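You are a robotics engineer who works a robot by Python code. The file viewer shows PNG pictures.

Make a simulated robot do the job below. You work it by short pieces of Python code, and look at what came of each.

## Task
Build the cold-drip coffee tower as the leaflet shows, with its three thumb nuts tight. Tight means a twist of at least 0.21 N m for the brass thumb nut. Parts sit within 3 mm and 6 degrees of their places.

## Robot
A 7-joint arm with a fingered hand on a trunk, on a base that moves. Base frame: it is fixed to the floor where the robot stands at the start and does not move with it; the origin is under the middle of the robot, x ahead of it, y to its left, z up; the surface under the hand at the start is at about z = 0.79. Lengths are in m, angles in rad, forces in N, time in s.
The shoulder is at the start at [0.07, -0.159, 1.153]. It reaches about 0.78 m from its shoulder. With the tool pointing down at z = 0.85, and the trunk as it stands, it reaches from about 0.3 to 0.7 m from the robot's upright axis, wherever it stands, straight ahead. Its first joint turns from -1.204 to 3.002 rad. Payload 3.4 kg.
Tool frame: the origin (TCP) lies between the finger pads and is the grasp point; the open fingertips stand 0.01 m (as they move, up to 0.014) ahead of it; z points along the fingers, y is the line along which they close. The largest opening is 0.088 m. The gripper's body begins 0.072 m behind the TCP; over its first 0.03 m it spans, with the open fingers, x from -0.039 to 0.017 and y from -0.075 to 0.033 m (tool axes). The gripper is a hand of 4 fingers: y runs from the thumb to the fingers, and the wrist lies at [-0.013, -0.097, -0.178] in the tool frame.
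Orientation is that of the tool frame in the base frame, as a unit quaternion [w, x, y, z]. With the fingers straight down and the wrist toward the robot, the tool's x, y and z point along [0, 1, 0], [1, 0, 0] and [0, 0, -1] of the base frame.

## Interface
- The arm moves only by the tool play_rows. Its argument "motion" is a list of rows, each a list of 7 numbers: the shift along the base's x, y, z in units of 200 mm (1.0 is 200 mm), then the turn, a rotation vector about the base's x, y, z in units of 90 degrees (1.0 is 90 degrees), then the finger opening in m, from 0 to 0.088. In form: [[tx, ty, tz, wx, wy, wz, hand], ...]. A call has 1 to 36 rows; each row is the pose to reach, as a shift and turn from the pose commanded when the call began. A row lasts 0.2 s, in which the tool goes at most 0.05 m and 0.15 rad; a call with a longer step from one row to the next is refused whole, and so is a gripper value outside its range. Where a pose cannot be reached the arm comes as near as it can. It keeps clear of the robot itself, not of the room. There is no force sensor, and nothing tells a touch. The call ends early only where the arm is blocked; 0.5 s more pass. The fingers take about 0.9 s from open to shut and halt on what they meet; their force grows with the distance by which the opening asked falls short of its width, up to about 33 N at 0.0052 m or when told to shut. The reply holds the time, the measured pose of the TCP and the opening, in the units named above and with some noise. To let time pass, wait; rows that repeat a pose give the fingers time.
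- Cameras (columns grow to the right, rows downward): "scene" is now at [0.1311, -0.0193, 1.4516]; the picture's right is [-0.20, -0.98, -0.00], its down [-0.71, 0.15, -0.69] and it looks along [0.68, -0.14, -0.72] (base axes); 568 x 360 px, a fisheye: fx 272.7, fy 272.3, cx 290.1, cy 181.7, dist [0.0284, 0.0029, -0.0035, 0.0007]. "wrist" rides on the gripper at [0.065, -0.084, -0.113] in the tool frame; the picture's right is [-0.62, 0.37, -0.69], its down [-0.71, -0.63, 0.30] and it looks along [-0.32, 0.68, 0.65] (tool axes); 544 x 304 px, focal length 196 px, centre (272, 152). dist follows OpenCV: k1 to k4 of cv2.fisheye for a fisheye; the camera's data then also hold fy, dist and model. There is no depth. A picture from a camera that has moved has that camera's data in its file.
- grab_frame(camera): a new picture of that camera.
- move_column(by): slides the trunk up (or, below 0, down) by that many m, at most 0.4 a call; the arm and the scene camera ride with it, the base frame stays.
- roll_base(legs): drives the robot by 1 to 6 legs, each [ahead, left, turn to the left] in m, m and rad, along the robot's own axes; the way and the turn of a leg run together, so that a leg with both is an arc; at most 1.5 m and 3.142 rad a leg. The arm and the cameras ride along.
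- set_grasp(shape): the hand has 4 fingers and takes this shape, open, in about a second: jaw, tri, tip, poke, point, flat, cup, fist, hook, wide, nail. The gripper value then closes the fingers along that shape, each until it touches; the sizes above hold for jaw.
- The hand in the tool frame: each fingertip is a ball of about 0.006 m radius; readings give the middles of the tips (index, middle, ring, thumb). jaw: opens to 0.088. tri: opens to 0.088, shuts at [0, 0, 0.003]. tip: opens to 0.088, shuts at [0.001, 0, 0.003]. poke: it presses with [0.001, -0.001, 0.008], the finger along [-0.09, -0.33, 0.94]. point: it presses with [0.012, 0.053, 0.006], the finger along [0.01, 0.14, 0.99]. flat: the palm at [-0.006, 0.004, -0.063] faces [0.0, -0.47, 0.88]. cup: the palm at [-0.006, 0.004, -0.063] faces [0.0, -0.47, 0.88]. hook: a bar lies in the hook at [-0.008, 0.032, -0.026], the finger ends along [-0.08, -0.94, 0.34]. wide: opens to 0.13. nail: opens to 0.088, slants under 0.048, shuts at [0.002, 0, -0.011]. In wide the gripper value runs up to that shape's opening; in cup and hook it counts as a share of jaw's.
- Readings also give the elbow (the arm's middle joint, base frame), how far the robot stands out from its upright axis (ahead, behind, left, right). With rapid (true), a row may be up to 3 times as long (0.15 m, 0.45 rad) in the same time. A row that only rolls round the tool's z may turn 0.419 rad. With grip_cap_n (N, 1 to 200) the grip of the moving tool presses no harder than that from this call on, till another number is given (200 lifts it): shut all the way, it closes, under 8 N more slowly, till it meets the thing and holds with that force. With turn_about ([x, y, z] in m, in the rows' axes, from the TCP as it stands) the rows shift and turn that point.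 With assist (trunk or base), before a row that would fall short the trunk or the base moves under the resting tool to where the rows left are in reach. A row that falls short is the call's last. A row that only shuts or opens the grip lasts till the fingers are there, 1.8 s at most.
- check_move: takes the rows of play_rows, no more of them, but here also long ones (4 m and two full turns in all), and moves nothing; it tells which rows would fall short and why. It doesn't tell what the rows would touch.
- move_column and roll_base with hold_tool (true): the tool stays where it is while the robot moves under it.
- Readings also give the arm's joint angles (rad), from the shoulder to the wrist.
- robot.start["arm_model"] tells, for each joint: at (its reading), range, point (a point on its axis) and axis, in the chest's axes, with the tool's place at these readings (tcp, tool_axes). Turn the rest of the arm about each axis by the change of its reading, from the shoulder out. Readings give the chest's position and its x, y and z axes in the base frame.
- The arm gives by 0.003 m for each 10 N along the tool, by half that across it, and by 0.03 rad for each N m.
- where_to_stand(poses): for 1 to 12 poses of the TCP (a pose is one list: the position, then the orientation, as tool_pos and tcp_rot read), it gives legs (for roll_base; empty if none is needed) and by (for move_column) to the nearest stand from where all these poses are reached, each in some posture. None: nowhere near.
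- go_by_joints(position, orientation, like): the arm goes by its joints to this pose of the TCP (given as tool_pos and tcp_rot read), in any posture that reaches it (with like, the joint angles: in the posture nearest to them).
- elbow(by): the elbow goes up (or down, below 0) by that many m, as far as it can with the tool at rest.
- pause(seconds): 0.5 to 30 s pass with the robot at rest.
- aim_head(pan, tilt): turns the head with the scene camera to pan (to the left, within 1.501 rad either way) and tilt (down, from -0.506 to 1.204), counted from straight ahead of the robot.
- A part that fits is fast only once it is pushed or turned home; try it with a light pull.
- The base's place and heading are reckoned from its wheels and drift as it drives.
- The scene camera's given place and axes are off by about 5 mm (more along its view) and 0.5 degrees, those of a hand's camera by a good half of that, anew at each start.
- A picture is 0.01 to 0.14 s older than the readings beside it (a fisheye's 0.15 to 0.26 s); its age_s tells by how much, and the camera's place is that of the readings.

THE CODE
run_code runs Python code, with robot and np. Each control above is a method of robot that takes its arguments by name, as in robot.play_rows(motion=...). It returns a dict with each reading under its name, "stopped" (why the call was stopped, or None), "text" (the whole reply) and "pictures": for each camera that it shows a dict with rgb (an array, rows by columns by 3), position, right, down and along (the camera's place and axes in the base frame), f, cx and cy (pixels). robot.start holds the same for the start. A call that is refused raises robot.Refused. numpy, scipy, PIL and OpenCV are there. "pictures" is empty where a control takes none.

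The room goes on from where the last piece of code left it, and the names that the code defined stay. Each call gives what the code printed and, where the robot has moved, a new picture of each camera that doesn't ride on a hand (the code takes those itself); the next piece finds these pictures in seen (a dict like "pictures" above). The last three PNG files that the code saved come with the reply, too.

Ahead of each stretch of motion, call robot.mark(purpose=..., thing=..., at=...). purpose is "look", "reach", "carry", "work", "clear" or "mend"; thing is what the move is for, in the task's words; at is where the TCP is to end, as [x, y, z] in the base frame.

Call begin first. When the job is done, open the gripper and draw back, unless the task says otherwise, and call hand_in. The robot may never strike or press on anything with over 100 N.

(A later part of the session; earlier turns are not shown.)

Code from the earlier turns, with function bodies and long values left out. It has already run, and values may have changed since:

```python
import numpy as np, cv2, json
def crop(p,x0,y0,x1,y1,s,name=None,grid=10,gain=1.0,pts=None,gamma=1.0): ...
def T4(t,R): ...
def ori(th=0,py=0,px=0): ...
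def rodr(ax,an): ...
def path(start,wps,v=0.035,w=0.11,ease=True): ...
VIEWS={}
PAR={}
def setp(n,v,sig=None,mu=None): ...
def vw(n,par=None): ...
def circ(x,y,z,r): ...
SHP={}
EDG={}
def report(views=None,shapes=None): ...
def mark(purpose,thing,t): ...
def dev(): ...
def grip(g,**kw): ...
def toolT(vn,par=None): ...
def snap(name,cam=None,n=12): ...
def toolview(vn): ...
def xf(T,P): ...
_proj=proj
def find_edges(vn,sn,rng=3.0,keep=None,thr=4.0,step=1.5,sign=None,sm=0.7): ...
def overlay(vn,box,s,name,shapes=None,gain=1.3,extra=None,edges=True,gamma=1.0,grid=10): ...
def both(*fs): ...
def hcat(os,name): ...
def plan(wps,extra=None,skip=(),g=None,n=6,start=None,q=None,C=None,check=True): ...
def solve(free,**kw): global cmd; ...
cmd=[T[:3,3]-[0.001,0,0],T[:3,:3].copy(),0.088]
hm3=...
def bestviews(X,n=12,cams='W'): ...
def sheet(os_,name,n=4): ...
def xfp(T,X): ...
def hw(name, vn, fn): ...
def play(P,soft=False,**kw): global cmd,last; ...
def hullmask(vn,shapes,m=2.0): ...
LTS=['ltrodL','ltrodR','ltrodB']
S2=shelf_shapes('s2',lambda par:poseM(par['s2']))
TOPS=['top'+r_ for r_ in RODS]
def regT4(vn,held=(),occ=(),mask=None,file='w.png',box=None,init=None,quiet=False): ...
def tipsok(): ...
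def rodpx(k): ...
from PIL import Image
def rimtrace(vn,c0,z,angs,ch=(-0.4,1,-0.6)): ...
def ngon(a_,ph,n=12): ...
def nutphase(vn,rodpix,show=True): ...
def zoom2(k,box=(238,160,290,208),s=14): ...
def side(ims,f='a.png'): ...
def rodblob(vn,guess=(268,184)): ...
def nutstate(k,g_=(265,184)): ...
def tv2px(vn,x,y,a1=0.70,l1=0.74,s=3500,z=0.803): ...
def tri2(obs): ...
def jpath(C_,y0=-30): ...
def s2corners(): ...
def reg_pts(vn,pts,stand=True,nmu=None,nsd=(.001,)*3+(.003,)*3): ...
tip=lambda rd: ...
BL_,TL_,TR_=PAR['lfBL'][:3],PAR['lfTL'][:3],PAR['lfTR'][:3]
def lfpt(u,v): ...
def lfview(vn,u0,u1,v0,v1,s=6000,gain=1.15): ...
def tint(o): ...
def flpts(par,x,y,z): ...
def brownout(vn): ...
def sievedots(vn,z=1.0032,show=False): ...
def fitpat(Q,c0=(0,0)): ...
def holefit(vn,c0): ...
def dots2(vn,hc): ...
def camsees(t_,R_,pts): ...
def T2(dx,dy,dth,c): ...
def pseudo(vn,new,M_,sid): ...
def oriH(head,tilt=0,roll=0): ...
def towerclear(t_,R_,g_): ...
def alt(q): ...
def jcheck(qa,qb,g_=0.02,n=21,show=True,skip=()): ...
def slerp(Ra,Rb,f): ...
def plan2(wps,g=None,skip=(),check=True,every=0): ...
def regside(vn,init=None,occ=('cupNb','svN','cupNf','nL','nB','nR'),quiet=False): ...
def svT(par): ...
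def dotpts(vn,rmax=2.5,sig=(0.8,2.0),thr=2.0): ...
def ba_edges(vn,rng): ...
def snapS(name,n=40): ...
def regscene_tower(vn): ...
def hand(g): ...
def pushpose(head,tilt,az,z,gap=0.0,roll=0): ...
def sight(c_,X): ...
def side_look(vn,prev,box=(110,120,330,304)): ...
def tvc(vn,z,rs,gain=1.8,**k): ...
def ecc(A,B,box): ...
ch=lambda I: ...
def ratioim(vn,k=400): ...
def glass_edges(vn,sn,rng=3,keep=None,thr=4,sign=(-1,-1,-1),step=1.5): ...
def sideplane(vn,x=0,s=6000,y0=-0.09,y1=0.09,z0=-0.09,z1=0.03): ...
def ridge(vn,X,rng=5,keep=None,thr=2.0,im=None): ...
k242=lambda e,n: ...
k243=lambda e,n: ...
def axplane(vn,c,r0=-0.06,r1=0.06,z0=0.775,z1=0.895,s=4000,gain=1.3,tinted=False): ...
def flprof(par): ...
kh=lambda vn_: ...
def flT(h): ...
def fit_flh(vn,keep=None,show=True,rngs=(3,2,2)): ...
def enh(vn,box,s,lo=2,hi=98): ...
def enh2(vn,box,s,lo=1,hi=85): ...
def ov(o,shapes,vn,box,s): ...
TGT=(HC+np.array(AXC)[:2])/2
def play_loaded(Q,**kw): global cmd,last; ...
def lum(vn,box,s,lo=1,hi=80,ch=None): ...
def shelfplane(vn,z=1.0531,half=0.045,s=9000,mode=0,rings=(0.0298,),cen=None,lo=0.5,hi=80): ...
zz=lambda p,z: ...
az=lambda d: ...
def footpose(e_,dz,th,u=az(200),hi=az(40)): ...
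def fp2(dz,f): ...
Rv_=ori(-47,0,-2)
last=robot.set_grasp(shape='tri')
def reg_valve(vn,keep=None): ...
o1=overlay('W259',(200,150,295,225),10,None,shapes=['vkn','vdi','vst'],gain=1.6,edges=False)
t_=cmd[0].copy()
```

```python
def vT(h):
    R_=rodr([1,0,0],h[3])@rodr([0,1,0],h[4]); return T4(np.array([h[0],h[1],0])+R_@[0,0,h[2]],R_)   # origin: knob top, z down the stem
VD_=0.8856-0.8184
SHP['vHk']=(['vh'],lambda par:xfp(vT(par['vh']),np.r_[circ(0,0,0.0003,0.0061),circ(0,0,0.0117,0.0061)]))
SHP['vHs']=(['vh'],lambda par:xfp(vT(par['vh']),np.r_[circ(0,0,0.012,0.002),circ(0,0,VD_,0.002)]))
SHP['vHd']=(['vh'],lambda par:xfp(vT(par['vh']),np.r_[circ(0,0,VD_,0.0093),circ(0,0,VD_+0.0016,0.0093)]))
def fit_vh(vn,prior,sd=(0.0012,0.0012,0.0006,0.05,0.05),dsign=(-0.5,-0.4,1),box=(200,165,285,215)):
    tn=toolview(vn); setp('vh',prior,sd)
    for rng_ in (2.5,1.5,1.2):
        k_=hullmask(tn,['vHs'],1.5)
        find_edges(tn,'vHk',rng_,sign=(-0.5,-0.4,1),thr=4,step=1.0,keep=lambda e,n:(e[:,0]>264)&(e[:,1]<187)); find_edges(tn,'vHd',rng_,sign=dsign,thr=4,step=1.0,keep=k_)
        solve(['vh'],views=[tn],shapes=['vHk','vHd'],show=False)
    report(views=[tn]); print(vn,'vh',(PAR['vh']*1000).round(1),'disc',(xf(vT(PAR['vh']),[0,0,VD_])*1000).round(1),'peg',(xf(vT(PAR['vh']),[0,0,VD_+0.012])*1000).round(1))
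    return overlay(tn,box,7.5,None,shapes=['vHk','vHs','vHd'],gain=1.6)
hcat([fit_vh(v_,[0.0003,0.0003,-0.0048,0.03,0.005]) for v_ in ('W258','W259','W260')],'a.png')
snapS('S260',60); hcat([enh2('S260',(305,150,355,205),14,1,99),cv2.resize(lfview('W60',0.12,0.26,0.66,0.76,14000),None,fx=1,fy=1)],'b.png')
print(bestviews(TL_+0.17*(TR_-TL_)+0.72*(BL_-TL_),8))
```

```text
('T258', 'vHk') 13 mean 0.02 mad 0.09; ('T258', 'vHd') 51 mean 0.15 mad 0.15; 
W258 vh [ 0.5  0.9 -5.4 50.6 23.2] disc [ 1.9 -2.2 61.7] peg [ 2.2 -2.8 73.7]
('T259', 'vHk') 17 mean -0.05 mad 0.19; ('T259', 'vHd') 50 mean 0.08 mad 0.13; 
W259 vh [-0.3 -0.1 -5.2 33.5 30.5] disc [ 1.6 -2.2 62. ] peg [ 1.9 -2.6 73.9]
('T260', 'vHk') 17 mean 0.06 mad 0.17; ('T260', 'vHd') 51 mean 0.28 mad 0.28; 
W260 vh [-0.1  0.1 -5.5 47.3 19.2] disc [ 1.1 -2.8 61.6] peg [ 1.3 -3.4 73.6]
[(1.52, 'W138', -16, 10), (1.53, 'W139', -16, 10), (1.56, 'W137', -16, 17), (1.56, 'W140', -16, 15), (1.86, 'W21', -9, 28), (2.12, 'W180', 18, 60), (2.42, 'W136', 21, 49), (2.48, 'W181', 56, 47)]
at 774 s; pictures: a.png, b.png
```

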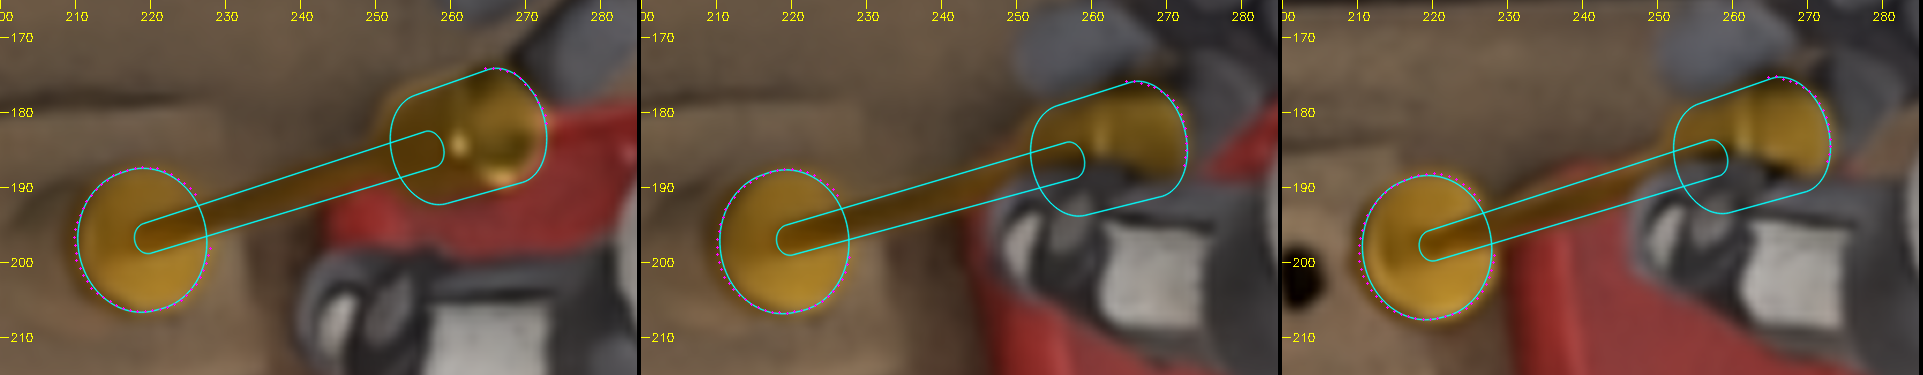

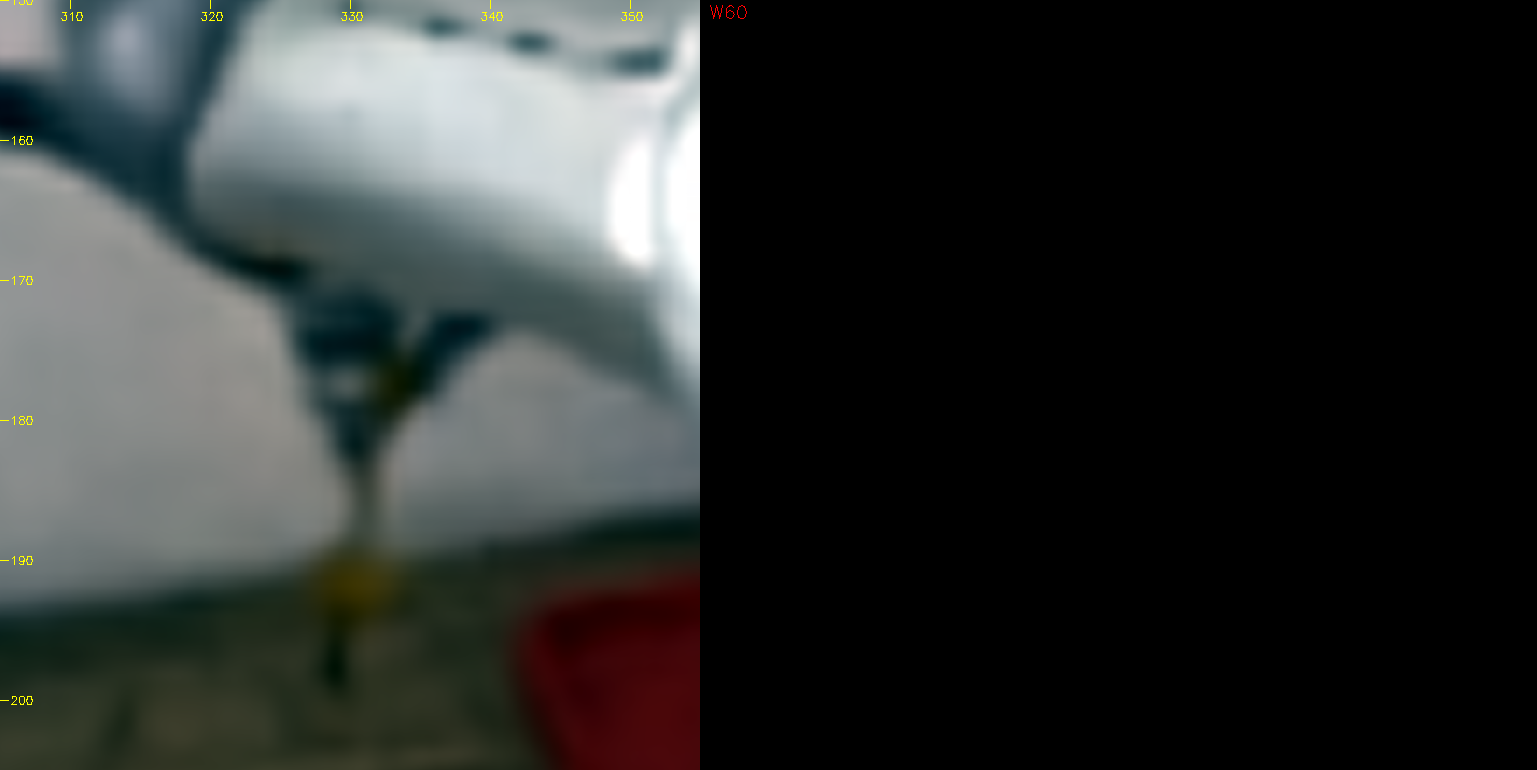

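```python
hcat([lfview(v_,0.03,0.27,0.66,0.90,7000) for v_ in ('W138','W137')],'a.png')
hcat([lfview(v_,0.155,0.205,0.66,0.76,16000,gain=1.3) for v_ in ('W138','W139','W137','W140','W21')],'b.png')
PEG=np.array([0.0012,-0.0031,0.0742]); hv_=np.array([[0.001,-0.003,z_,0.009 if 0.06<z_<0.066 else 0.003] for z_ in np.arange(0.01,0.076,0.003)])
for yw_ in (-47,-30,-10,20):
    Ri_=ori(yw_,0,-2); ti_=np.r_[TGT,1.10]-Ri_@PEG
    wps=[(np.array([0.815,-0.395,0.97]),Rv_,0.0),(np.array([0.73,-0.30,1.15]),slerp(Rv_,Ri_,0.5),0.0),(np.array([0.64,-0.16,1.222]),slerp(Rv_,Ri_,0.9),0.0),(ti_+[0.002,-0.003,0.04],Ri_,0.0),(ti_,Ri_,0.0),(ti_-[0,0,0.07],Ri_,0.0)]
    print(yw_); plan(wps,skip=('valve','flaskT'))
```

```text
-47
[('fing/wall', 17.4), ('palm/wall', 24.8), ('thumb/shelfB', 43.1), ('fing/shelfB', 43.5), ('fing/nutB', 45.5), ('cam/wall', 46.5)] | margin [0.22 0.24 1.71 0.75 0.67 0.57 1.39] | q [ 2.63 -0.16  0.78  1.76  2.11  1.2  -0.99] sw 14 | every row is in reach
-30
[('fing/wall', 17.4), ('palm/wall', 24.8), ('thumb/shelfB', 43.1), ('fing/shelfB', 43.5), ('fing/nutB', 45.9), ('cam/wall', 46.5)] | margin [0.18 0.33 1.69 0.61 0.77 0.75 1.39] | q [ 2.68 -0.07  0.79  1.9   1.96  1.02 -1.13] sw 16 | every row is in reach
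-10
[('fing/wall', 17.4), ('palm/wall', 24.7), ('thumb/shelfB', 43.1), ('fing/shelfB', 43.5), ('cam/wall', 46.5), ('fing/nutB', 47.0)] | margin [0.18 0.45 1.68 0.49 0.86 0.94 1.21] | q [ 2.7   0.04  0.76  2.02  1.78  0.82 -1.31] sw 19 | every row is in reach
20
[('fing/wall', 17.4), ('palm/wall', 24.7), ('thumb/shelfB', 43.1), ('fing/shelfB', 43.5), ('fing/nutB', 45.0), ('cam/wall', 46.5)] | margin [0.25 0.66 1.64 0.41 0.88 1.11 0.75] | q [ 2.65  0.26  0.73  2.1   1.6   0.55 -1.76] sw 30 | every row is in reach
at 774 s; pictures: scene, a.png, b.png
```

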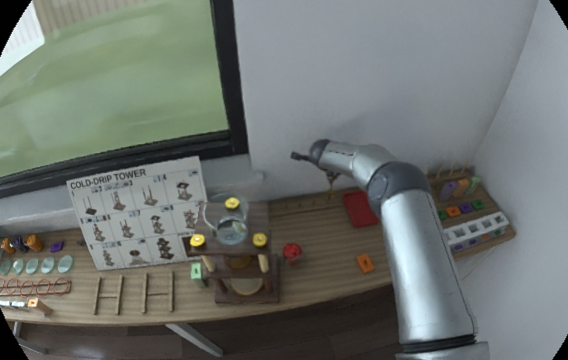

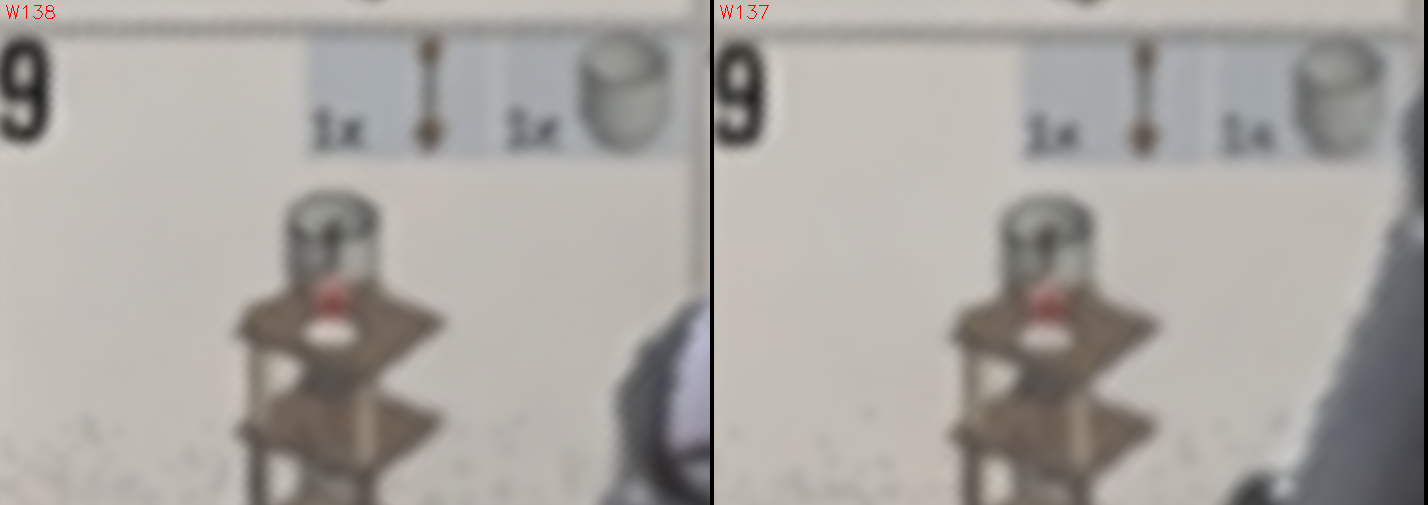

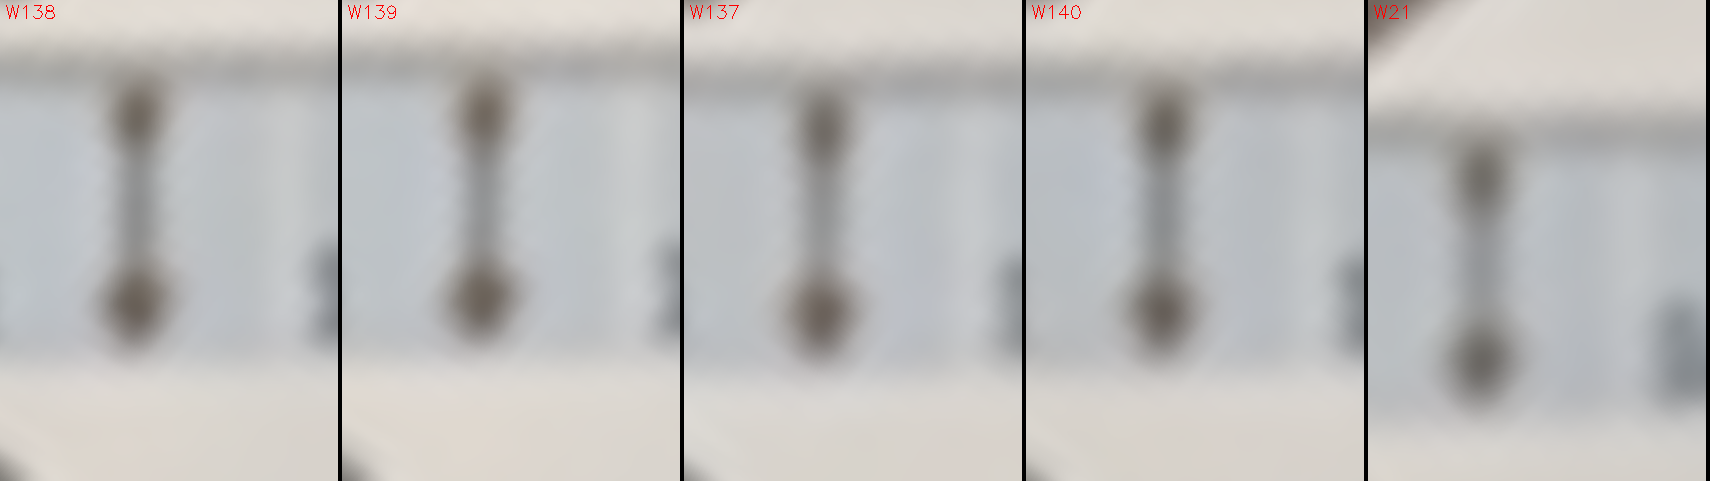

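```python
def upright(R_,a_tool):
    aw=R_@(np.array(a_tool)/np.linalg.norm(a_tool)); c_=np.cross(aw,[0,0,-1.]); n_=np.linalg.norm(c_); return rodr(c_/n_,np.arcsin(n_))@R_
VH=PAR['vh'].copy(); PEG=xf(vT(VH),[0,0,VD_+0.015]); Ri_=upright(ori(-25),vT(VH)[:3,2]); print(PEG)
OFFT=np.array([-0.0012,0.0036,-0.0005]); ti_=np.r_[TGT,1.108]-Ri_@PEG-OFFT
wps=[(np.array([0.818,-0.395,0.965]),Rv_,0.0),(np.array([0.735,-0.30,1.14]),slerp(Rv_,Ri_,0.5),0.0),(np.array([0.655,-0.18,1.218]),slerp(Rv_,Ri_,0.9),0.0),(ti_+[0.008,-0.011,0.034],Ri_,0.0),(ti_+[0,0,0.012],Ri_,0.0),(ti_,Ri_,0.0)]
plan(wps[:4],hv_,skip=('valve',))
P_=path(cmd,wps,0.032,0.1)
print([( round(float(np.hypot(*((p[0]+p[1]@PEG)[:2]-TGT))),3),round(float((p[0]+p[1]@PEG)[2]),3)) for p in P_[-7:]])
mark('carry','brass valve',ti_-[0,0,0.08])
play(P_+[P_[-1]]*2,grip_cap_n=6); dev(); print(last['fingertips'])
snap('W261',n=40); snapS('S261',60)
o1=fit_vh('W261',VH)
hw('vW','W261',lambda par:np.r_[SHP['vHd'][1](par),SHP['vHk'][1](par)])
o_=regT4('W261',held=['vW','flSh'],occ=['qL','qB','qR'],box=(110,120,300,304),init=[0,0,0,0,0,0],file=None)
overlay('W261',(110,120,300,304),7,'a.png',shapes=LTS+TOPS+['sw.box']+S2+['flSr','qL','qB','qR'],extra=circ(*TGT,1.040,0.0045))
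```

```text
[ 0.00134854 -0.00349426  0.07657079]
[('fing/wall', 17.3), ('held/flaskT', 22.0), ('palm/wall', 24.6), ('held/wall', 41.5), ('cam/wall', 46.4), ('thumb/wall', 47.6)] | margin [0.18 0.5  1.7  0.76 0.8  0.79 1.35] | q [ 2.79  0.1   0.87  1.75  2.06  1.22 -1.51] sw 21 | every row is in reach
[(0.144, 1.13), (0.115, 1.139), (0.084, 1.142), (0.054, 1.142), (0.023, 1.142), (0.004, 1.122), (0.004, 1.109)]
t 779.0 pos [ 0.5956 -0.1019  1.1843] err mm [-2.   2.4 -0.9] mrad [-4.  3. -3.] open 0.006 stopped None
  actual [ 0.5958 -0.1013  1.1836] dev mm [-1.8  3.  -1.5] mrad [-0.6  1.5 -2.7]
[[0.0078, 0.0068, 0.0037], [-0.0064, 0.0098, 0.0033], [-0.0211, -0.004, -0.0548], [-0.0002, -0.011, 0.0017]]
('T261', 'vHk') 18 mean 0.04 mad 0.18; ('T261', 'vHd') 51 mean 0.19 mad 0.19; 
W261 vh [ 0.4 -0.3 -6.1 50.  15.3] disc [ 1.3 -3.3 61. ] peg [ 1.5 -3.9 73. ]
('W261', 'sw.box') 74 mean 0.21 mad 0.28; ('W261', 's2.top') 109 mean 0.28 mad 0.28; ('W261', 's2.box') 109 mean -0.22 mad 0.31; 
inl [np.int64(281), np.int64(277)] n [-1.1  1.5 -1.6  4.7  3.8 -1.7] tool-cmd [-3.1  3.9 -1.2]
at 779 s; pictures: scene, a.png
```

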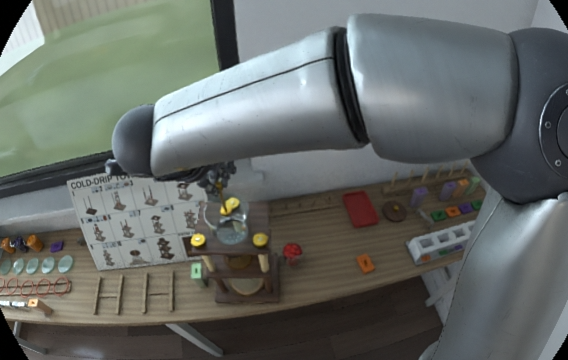

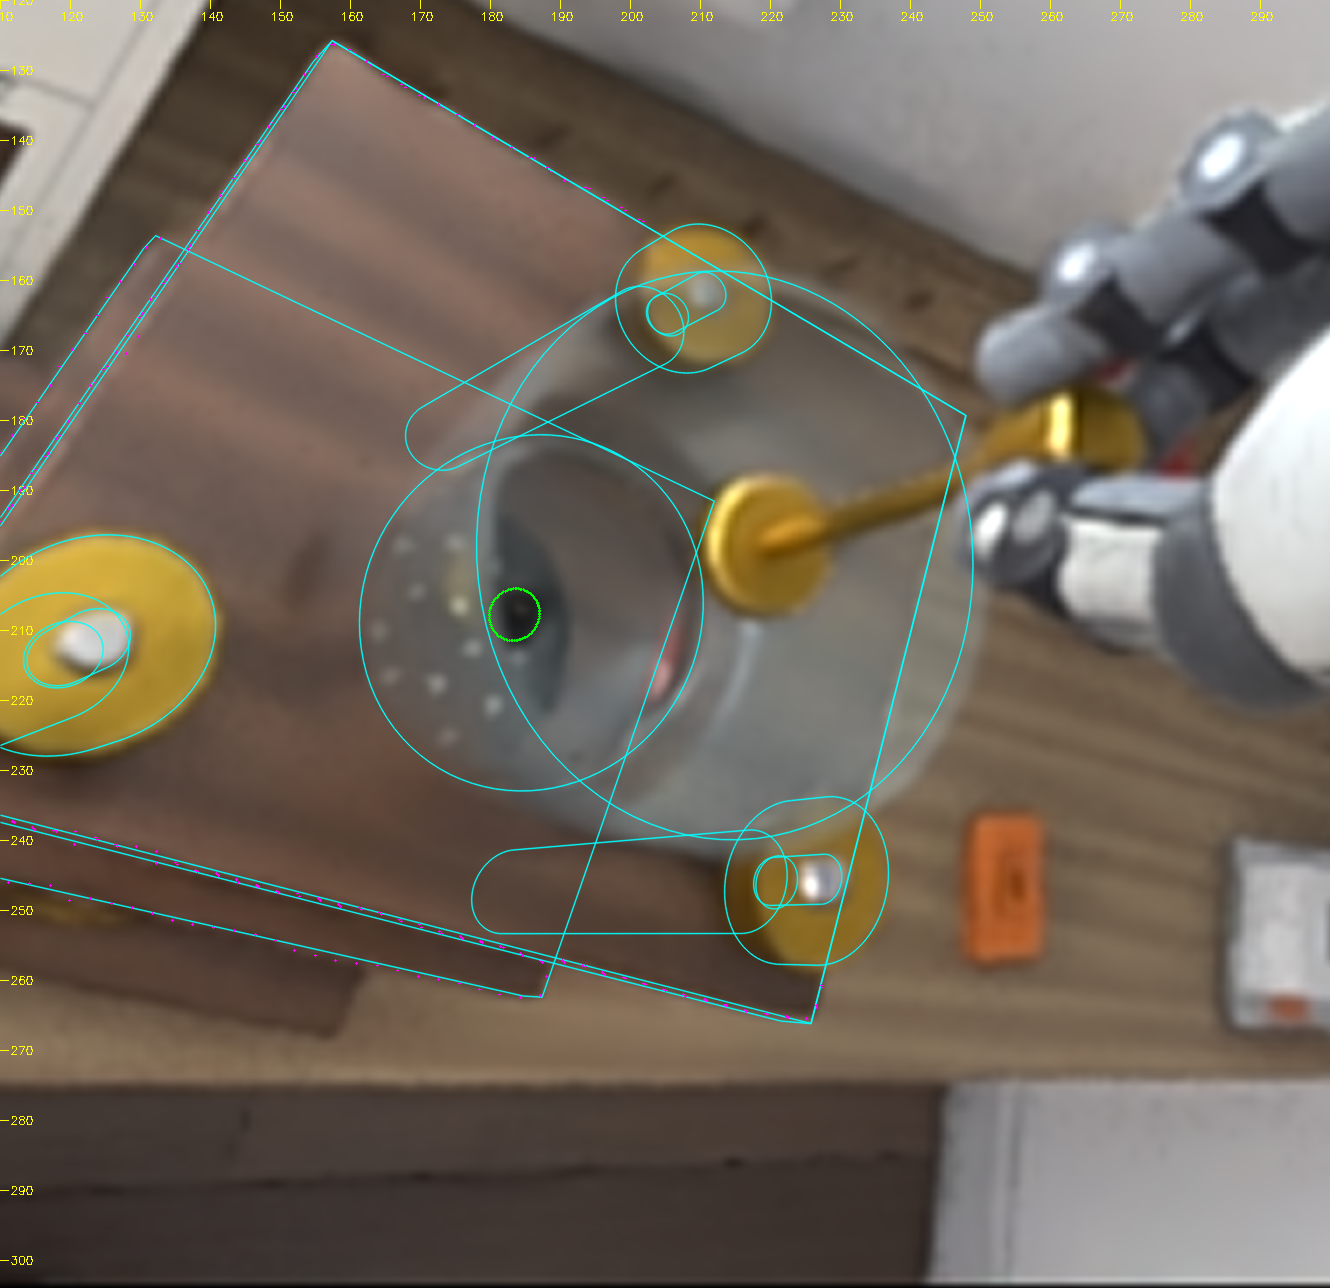

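```python
o_=regT4('W256',held=['flSh'],occ=['qL','qB','qR'],init=PAR['n_W255'].copy(),file=None)
sheet([shelfplane(v_,z=z_,half=0.02,s=15000,rings=(0.0045,),lo=0.3,hi=85) for v_ in ('W261','W256') for z_ in (1.0371,1.040,1.043)],'a.png',3)
Image.fromarray(enh2('S261',(200,175,260,250),12,1,97)).save('b.png')
T_=toolT('W261'); print('peg',xf(T_,xf(vT(PAR['vh']),[0,0,VD_+0.015])),TGT)
```

```text
('W256', 'ltrodL') 17 mean -0.23 mad 0.23; ('W256', 'ltrodR') 19 mean 0.15 mad 0.15; ('W256', 'sw.box') 45 mean 0.15 mad 0.28; ('W256', 's2.top') 91 mean 0.02 mad 0.22; ('W256', 's2.box') 107 mean -0.10 mad 0.28; 
inl [np.int64(269), np.int64(264)] n [-3.4 -0.7 -1.   2.5  9.7 -6. ] tool-cmd [-2.6  3.8 -1.4]
peg [ 0.59420268 -0.10042001  1.10778078] [ 0.59646058 -0.10084344]
at 779 s; pictures: a.png, b.png
```

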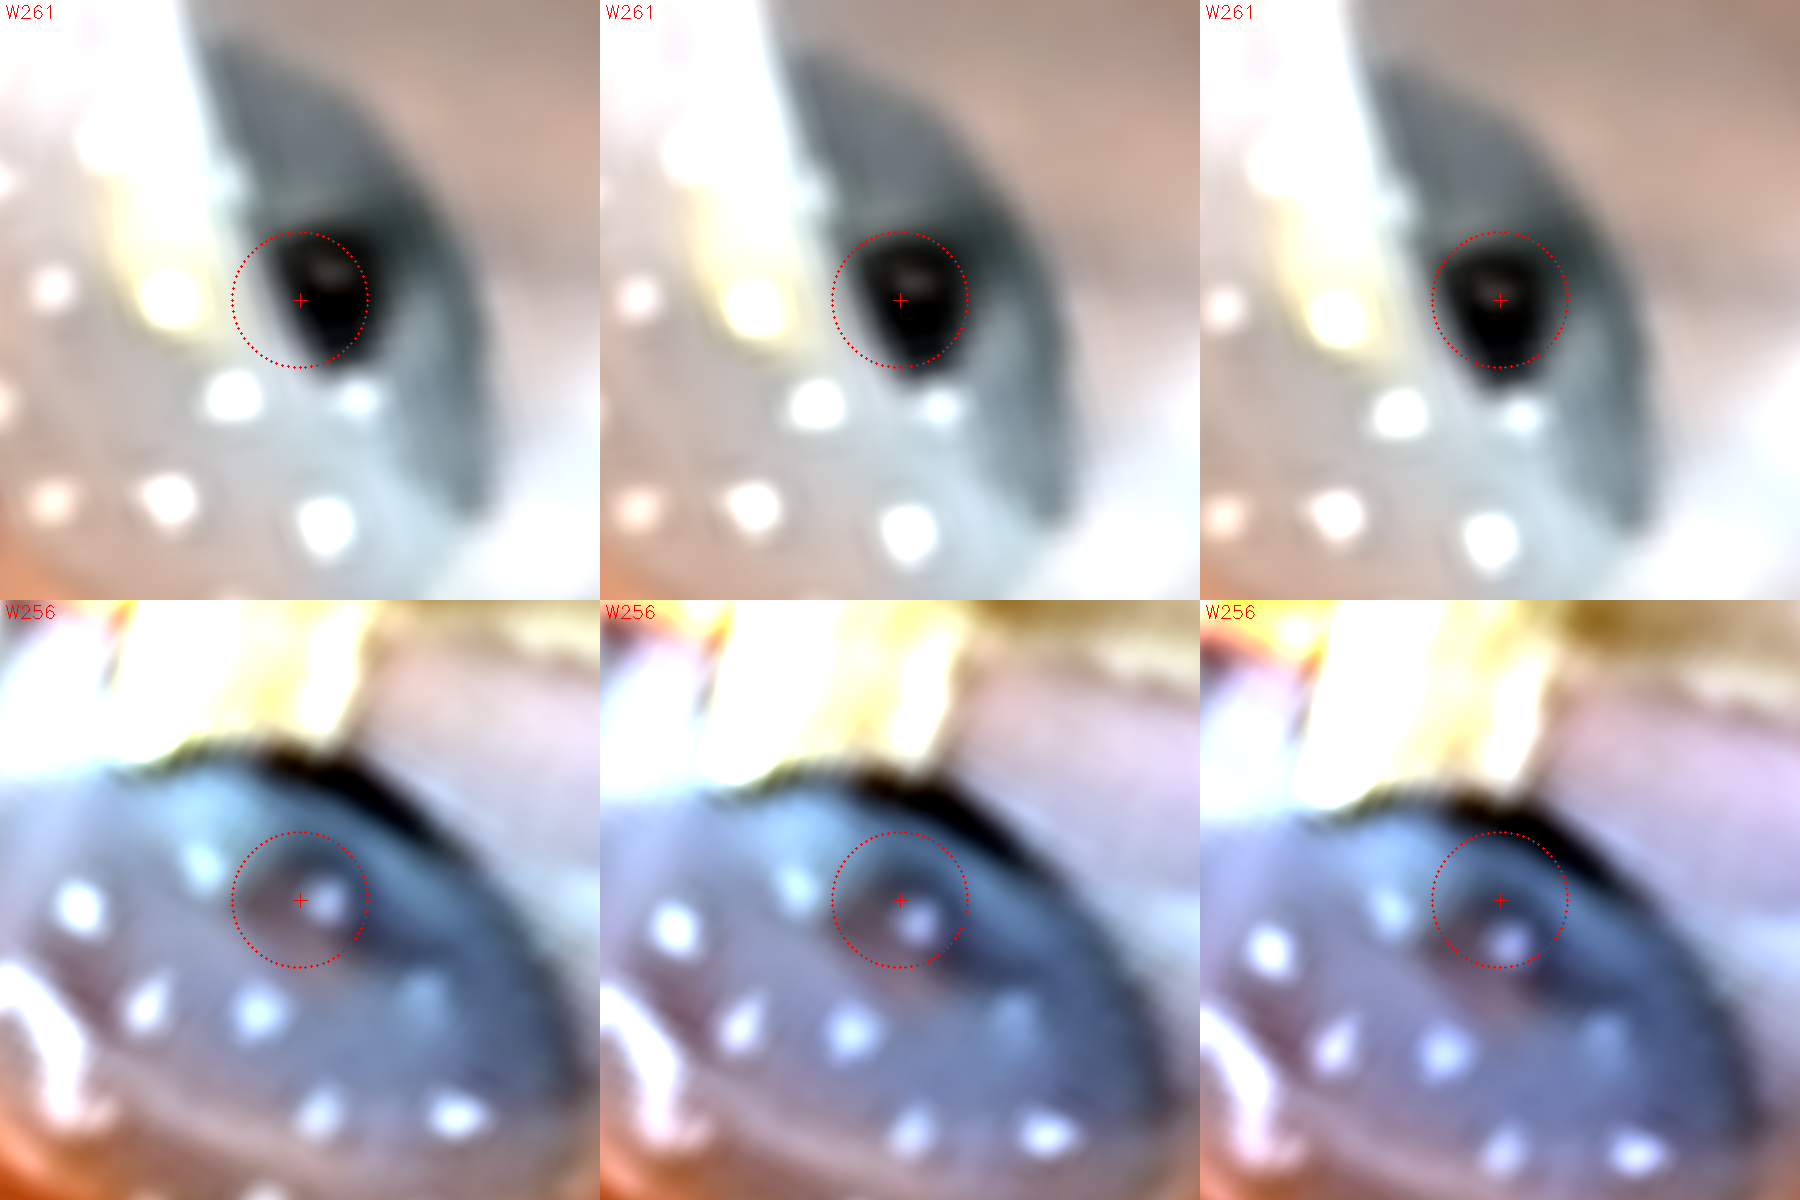

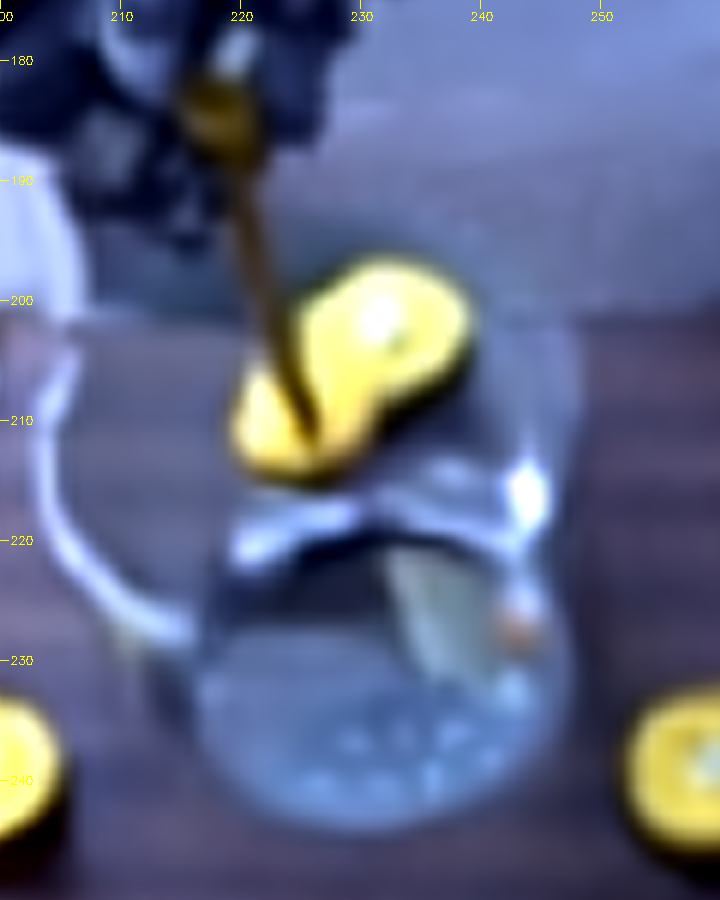

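```python
FH=TGT+[-0.0006,-0.0003]; PEG=np.array([0.0011,-0.0035,0.0774]); T_=toolT('W261'); p0=xf(T_,PEG); print(p0,(FH-p0[:2])*1000)
t2=cmd[0]+np.r_[FH-p0[:2],1.0445-p0[2]]
P_=path(cmd,[(np.r_[t2[:2],cmd[0][2]-0.02],Ri_,0.0),(t2,Ri_,0.0)],0.014,0.1)
play(P_+[P_[-1]]*2,grip_cap_n=6); dev(); print(last['fingertips'])
snap('W262',n=40); snapS('S262',80)
o1=fit_vh('W262',[-0.0002,0.0002,-0.005,0.048,0.018])
hw('vW','W262',lambda par:np.r_[SHP['vHd'][1](par),SHP['vHk'][1](par)])
o_=regT4('W262',held=['vW','flSh'],occ=['qL','qB','qR'],init=PAR['n_W261'].copy(),file=None)
T_=toolT('W262'); p0=xf(T_,PEG); print('peg',p0,(p0[:2]-FH)*1000)
overlay('W262',(110,100,320,304),6.5,'a.png',shapes=LTS+TOPS+['sw.box']+S2+['flSr','qL','qB','qR'],extra=circ(*FH,1.040,0.0045))
Image.fromarray(enh2('S262',(200,190,260,255),12,1,97)).save('b.png'); Image.fromarray(o1).save('c.png')
```

```text
[ 0.5946134  -0.10112242  1.1064294 ] [ 1.24717612 -0.02102   ]
t 780.7 pos [ 0.5979 -0.1028  1.1234] err mm [-0.9  1.5  0.2] mrad [-4.  3. -3.] open 0.006 stopped None
  actual [ 0.5976 -0.1024  1.1226] dev mm [-1.2  1.9 -0.6] mrad [-2.4  3.  -3.2]
[[0.0078, 0.0068, 0.0037], [-0.0064, 0.0098, 0.0033], [-0.0211, -0.004, -0.0548], [-0.0002, -0.011, 0.0017]]
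('T262', 'vHk') 19 mean 0.04 mad 0.17; ('T262', 'vHd') 50 mean 0.29 mad 0.29; 
W262 vh [ 0.2  0.2 -5.7 56.  12.3] disc [ 1.  -3.2 61.4] peg [ 1.2 -3.9 73.4]
('W262', 'ltrodL') 3 mean -0.23 mad 0.23; ('W262', 'sw.box') 77 mean 0.28 mad 0.40; ('W262', 's2.top') 126 mean 0.28 mad 0.40; ('W262', 's2.box') 117 mean -0.35 mad 0.40; 
inl [np.int64(317), np.int64(296)] n [-1.9 -0.  -1.1  4.3  4.2 -1.1] tool-cmd [-1.2  3.6 -0.7]
peg [ 0.59771402 -0.10156442  1.04508893] [ 1.85344568 -0.42098531]
at 781 s; pictures: scene, a.png, b.png, c.png
```

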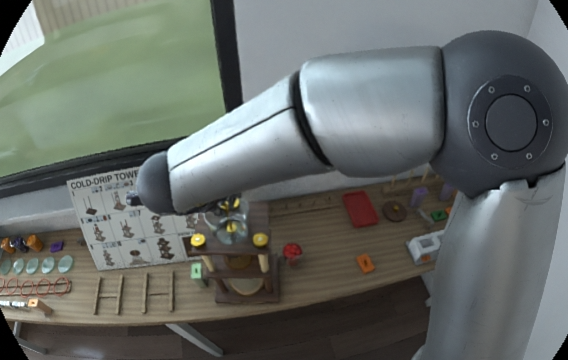

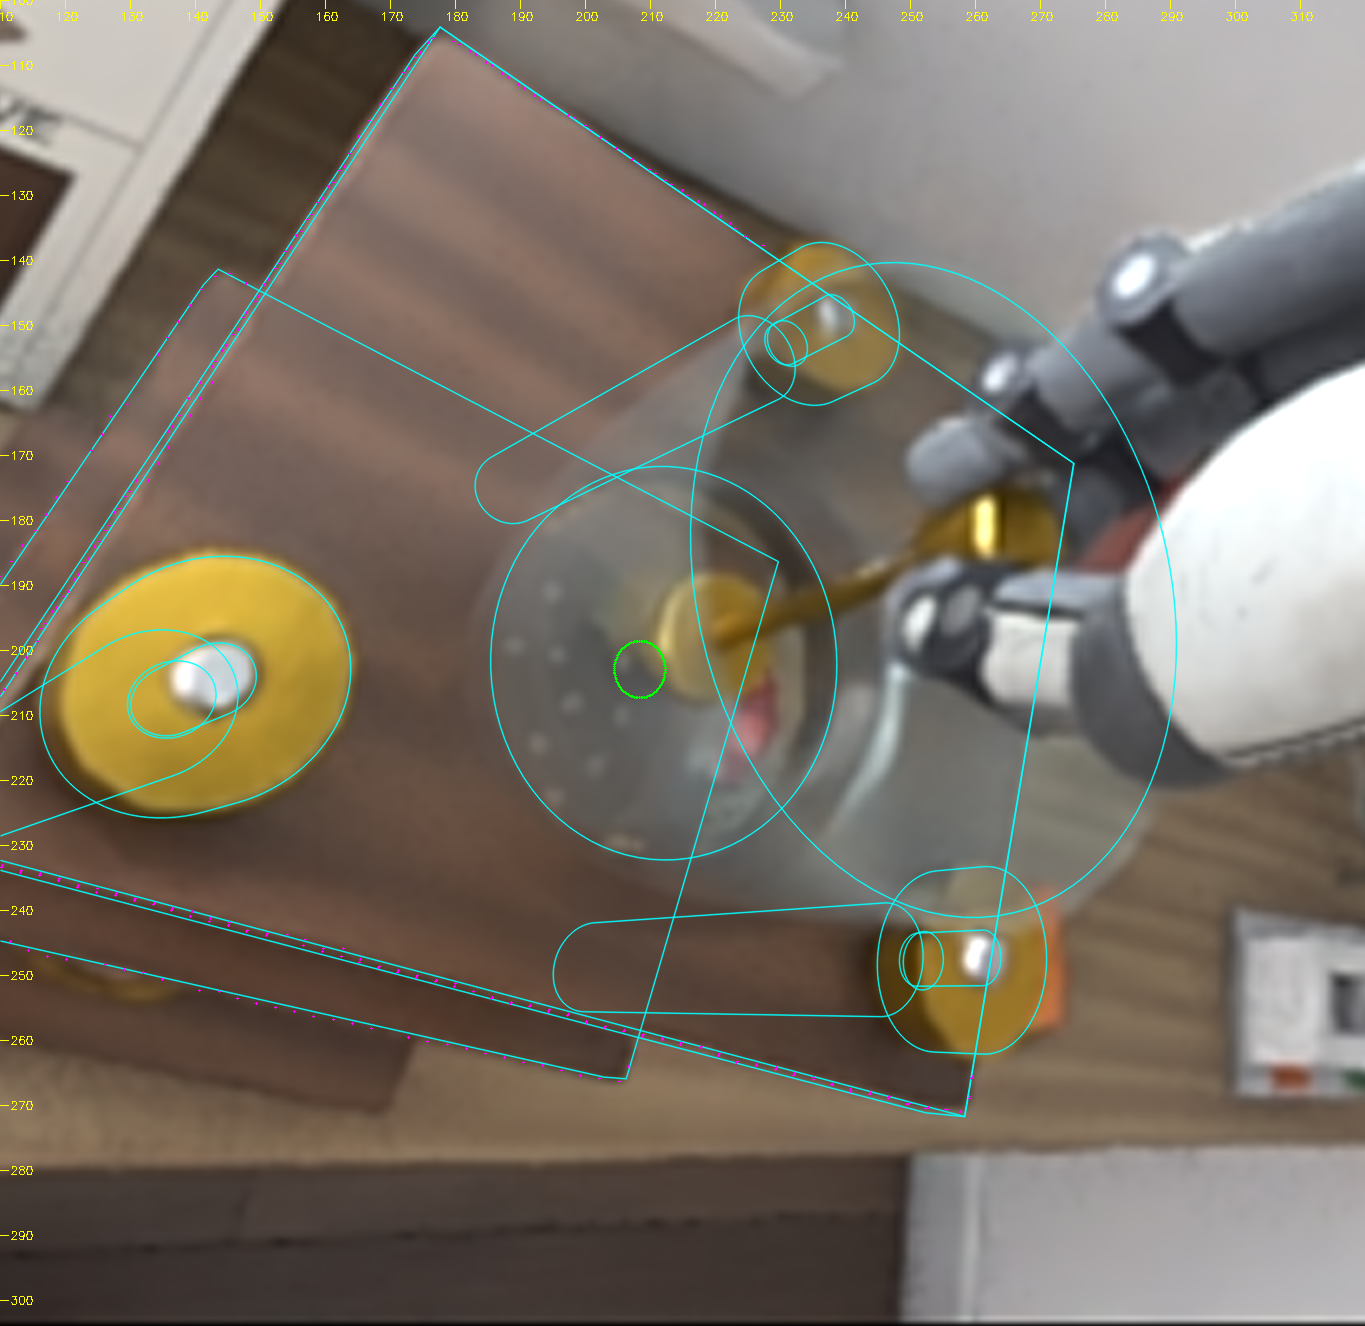

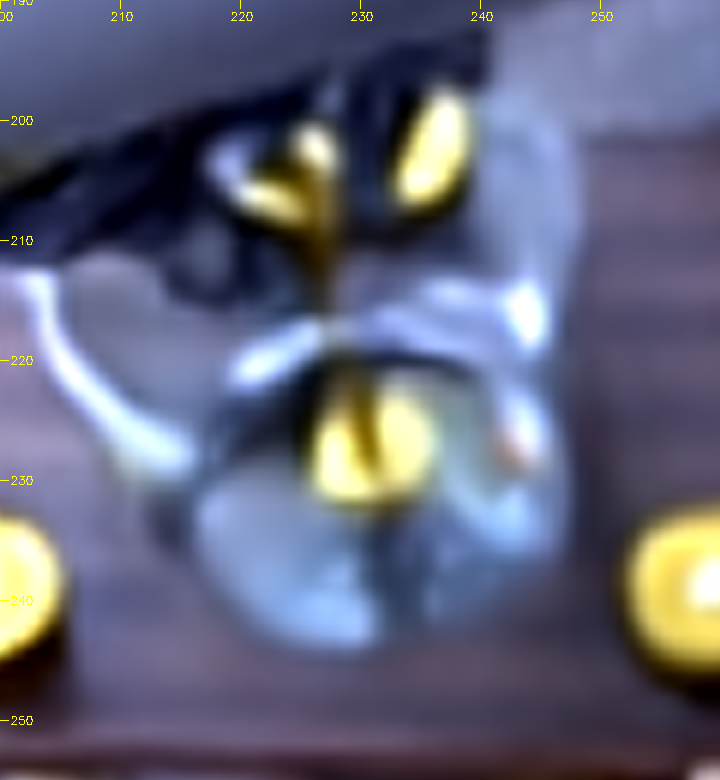

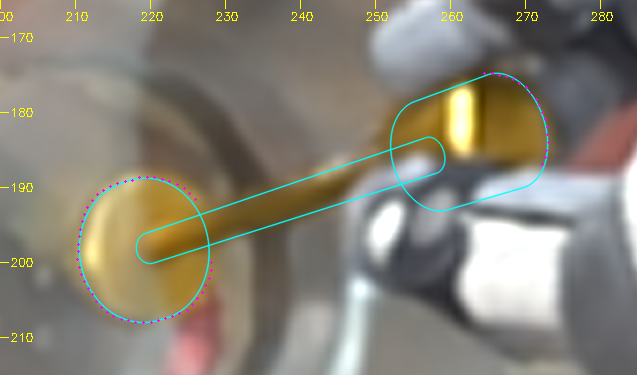

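```python
def regN(vn,held=('vW',)):
    m_=both(hm3,hullmask(vn,list(held),2)) if held else hm3
    for rng_ in (2,1.5,1.2):
        for nm in ('qL','qB','qR'): find_edges(vn,nm,rng_,sign=(-0.7,-0.7,1.2),thr=6,step=1.0,keep=m_)
        m0=both(m_,hullmask(vn,['flSh','qL','qB','qR'],2))
        find_edges(vn,'s2.box',rng_,keep=m0,thr=4,step=3.0); find_edges(vn,'s2.big',rng_,keep=m_,thr=3,step=1.5,sign=(1,1,1)); EDG.pop((vn,'s2.top'),None)
        find_edges(vn,'sw.box',rng_,keep=both(m0,hullmask(vn,['s2.box']+LTS,2)),thr=4,step=3.0)
        solve(['n_'+vn],views=[vn],show=False)
    report(views=[vn]); print('n',(PAR['n_'+vn]*1000).round(1),'tool-cmd',((toolT(vn)[:3,3]-VIEWS[vn]['cmd'][0])*1000).round(1))
regN('W262'); T_=toolT('W262'); p0=xf(T_,PEG); print('peg',p0,(p0[:2]-FH)*1000)
axl=np.array([xf(T_,[-0.0003+0.018*z_,0.0002-0.048*z_,z_]) for z_ in np.arange(0.06,0.0831,0.002)])
o1=overlay('W262',(196,184,236,218),22,None,shapes=['vW'],gain=2.0,extra=np.r_[circ(*FH,1.040,0.0045),axl],edges=False); o2=enh2('W262',(196,184,236,218),22,0.3,60); hcat([o1,o2],'a.png')
PAR['n_S262'][:]=PAR.get('n_S240',PAR['n_S262']); regscene_tower('S262')
SHP['vWd']=([],lambda par:xfp(toolT('W262'),xfp(T4(np.array([0.0008,-0.0028,0.0624]),np.eye(3)),np.r_[circ(0,0,0,0.0093),circ(0,0,0.002,0.0093)])))
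overlay('S262',(185,190,275,260),14,'b.png',shapes=['vWd','qL','qR','s2.big','flSr','s2.top'],gain=1.0,edges=False)
```

```text
('W262', 'ltrodL') 3 mean -0.25 mad 0.25; ('W262', 'qL') 119 mean 0.06 mad 0.18; ('W262', 'qB') 50 mean -0.05 mad 0.18; ('W262', 'qR') 34 mean 0.15 mad 0.16; ('W262', 's2.box') 122 mean -0.20 mad 0.32; ('W262', 's2.big') 34 mean -0.05 mad 0.30; ('W262', 'sw.box') 82 mean 0.34 mad 0.37; 
n [-2.   0.5 -2.   7.7  5.4 -2.2] tool-cmd [-1.5  4.  -0.1]
peg [ 0.59751208 -0.10131142  1.04564064] [ 1.65150312 -0.16798063]
('S262', 'ltrodL') 26 mean -0.25 mad 0.25; ('S262', 'ltrodR') 36 mean 0.11 mad 0.14; ('S262', 's2.top') 123 mean 0.13 mad 0.27; ('S262', 'sw.box') 73 mean -0.14 mad 0.37; ('S262', 'qL') 37 mean -0.12 mad 0.15; ('S262', 'qB') 16 mean 0.25 mad 0.34; ('S262', 'qR') 44 mean -0.37 mad 0.37; 
[-4.8  0.2 -1.2 -0.8  5.8 -1.3]
at 781 s; pictures: a.png, b.png
```

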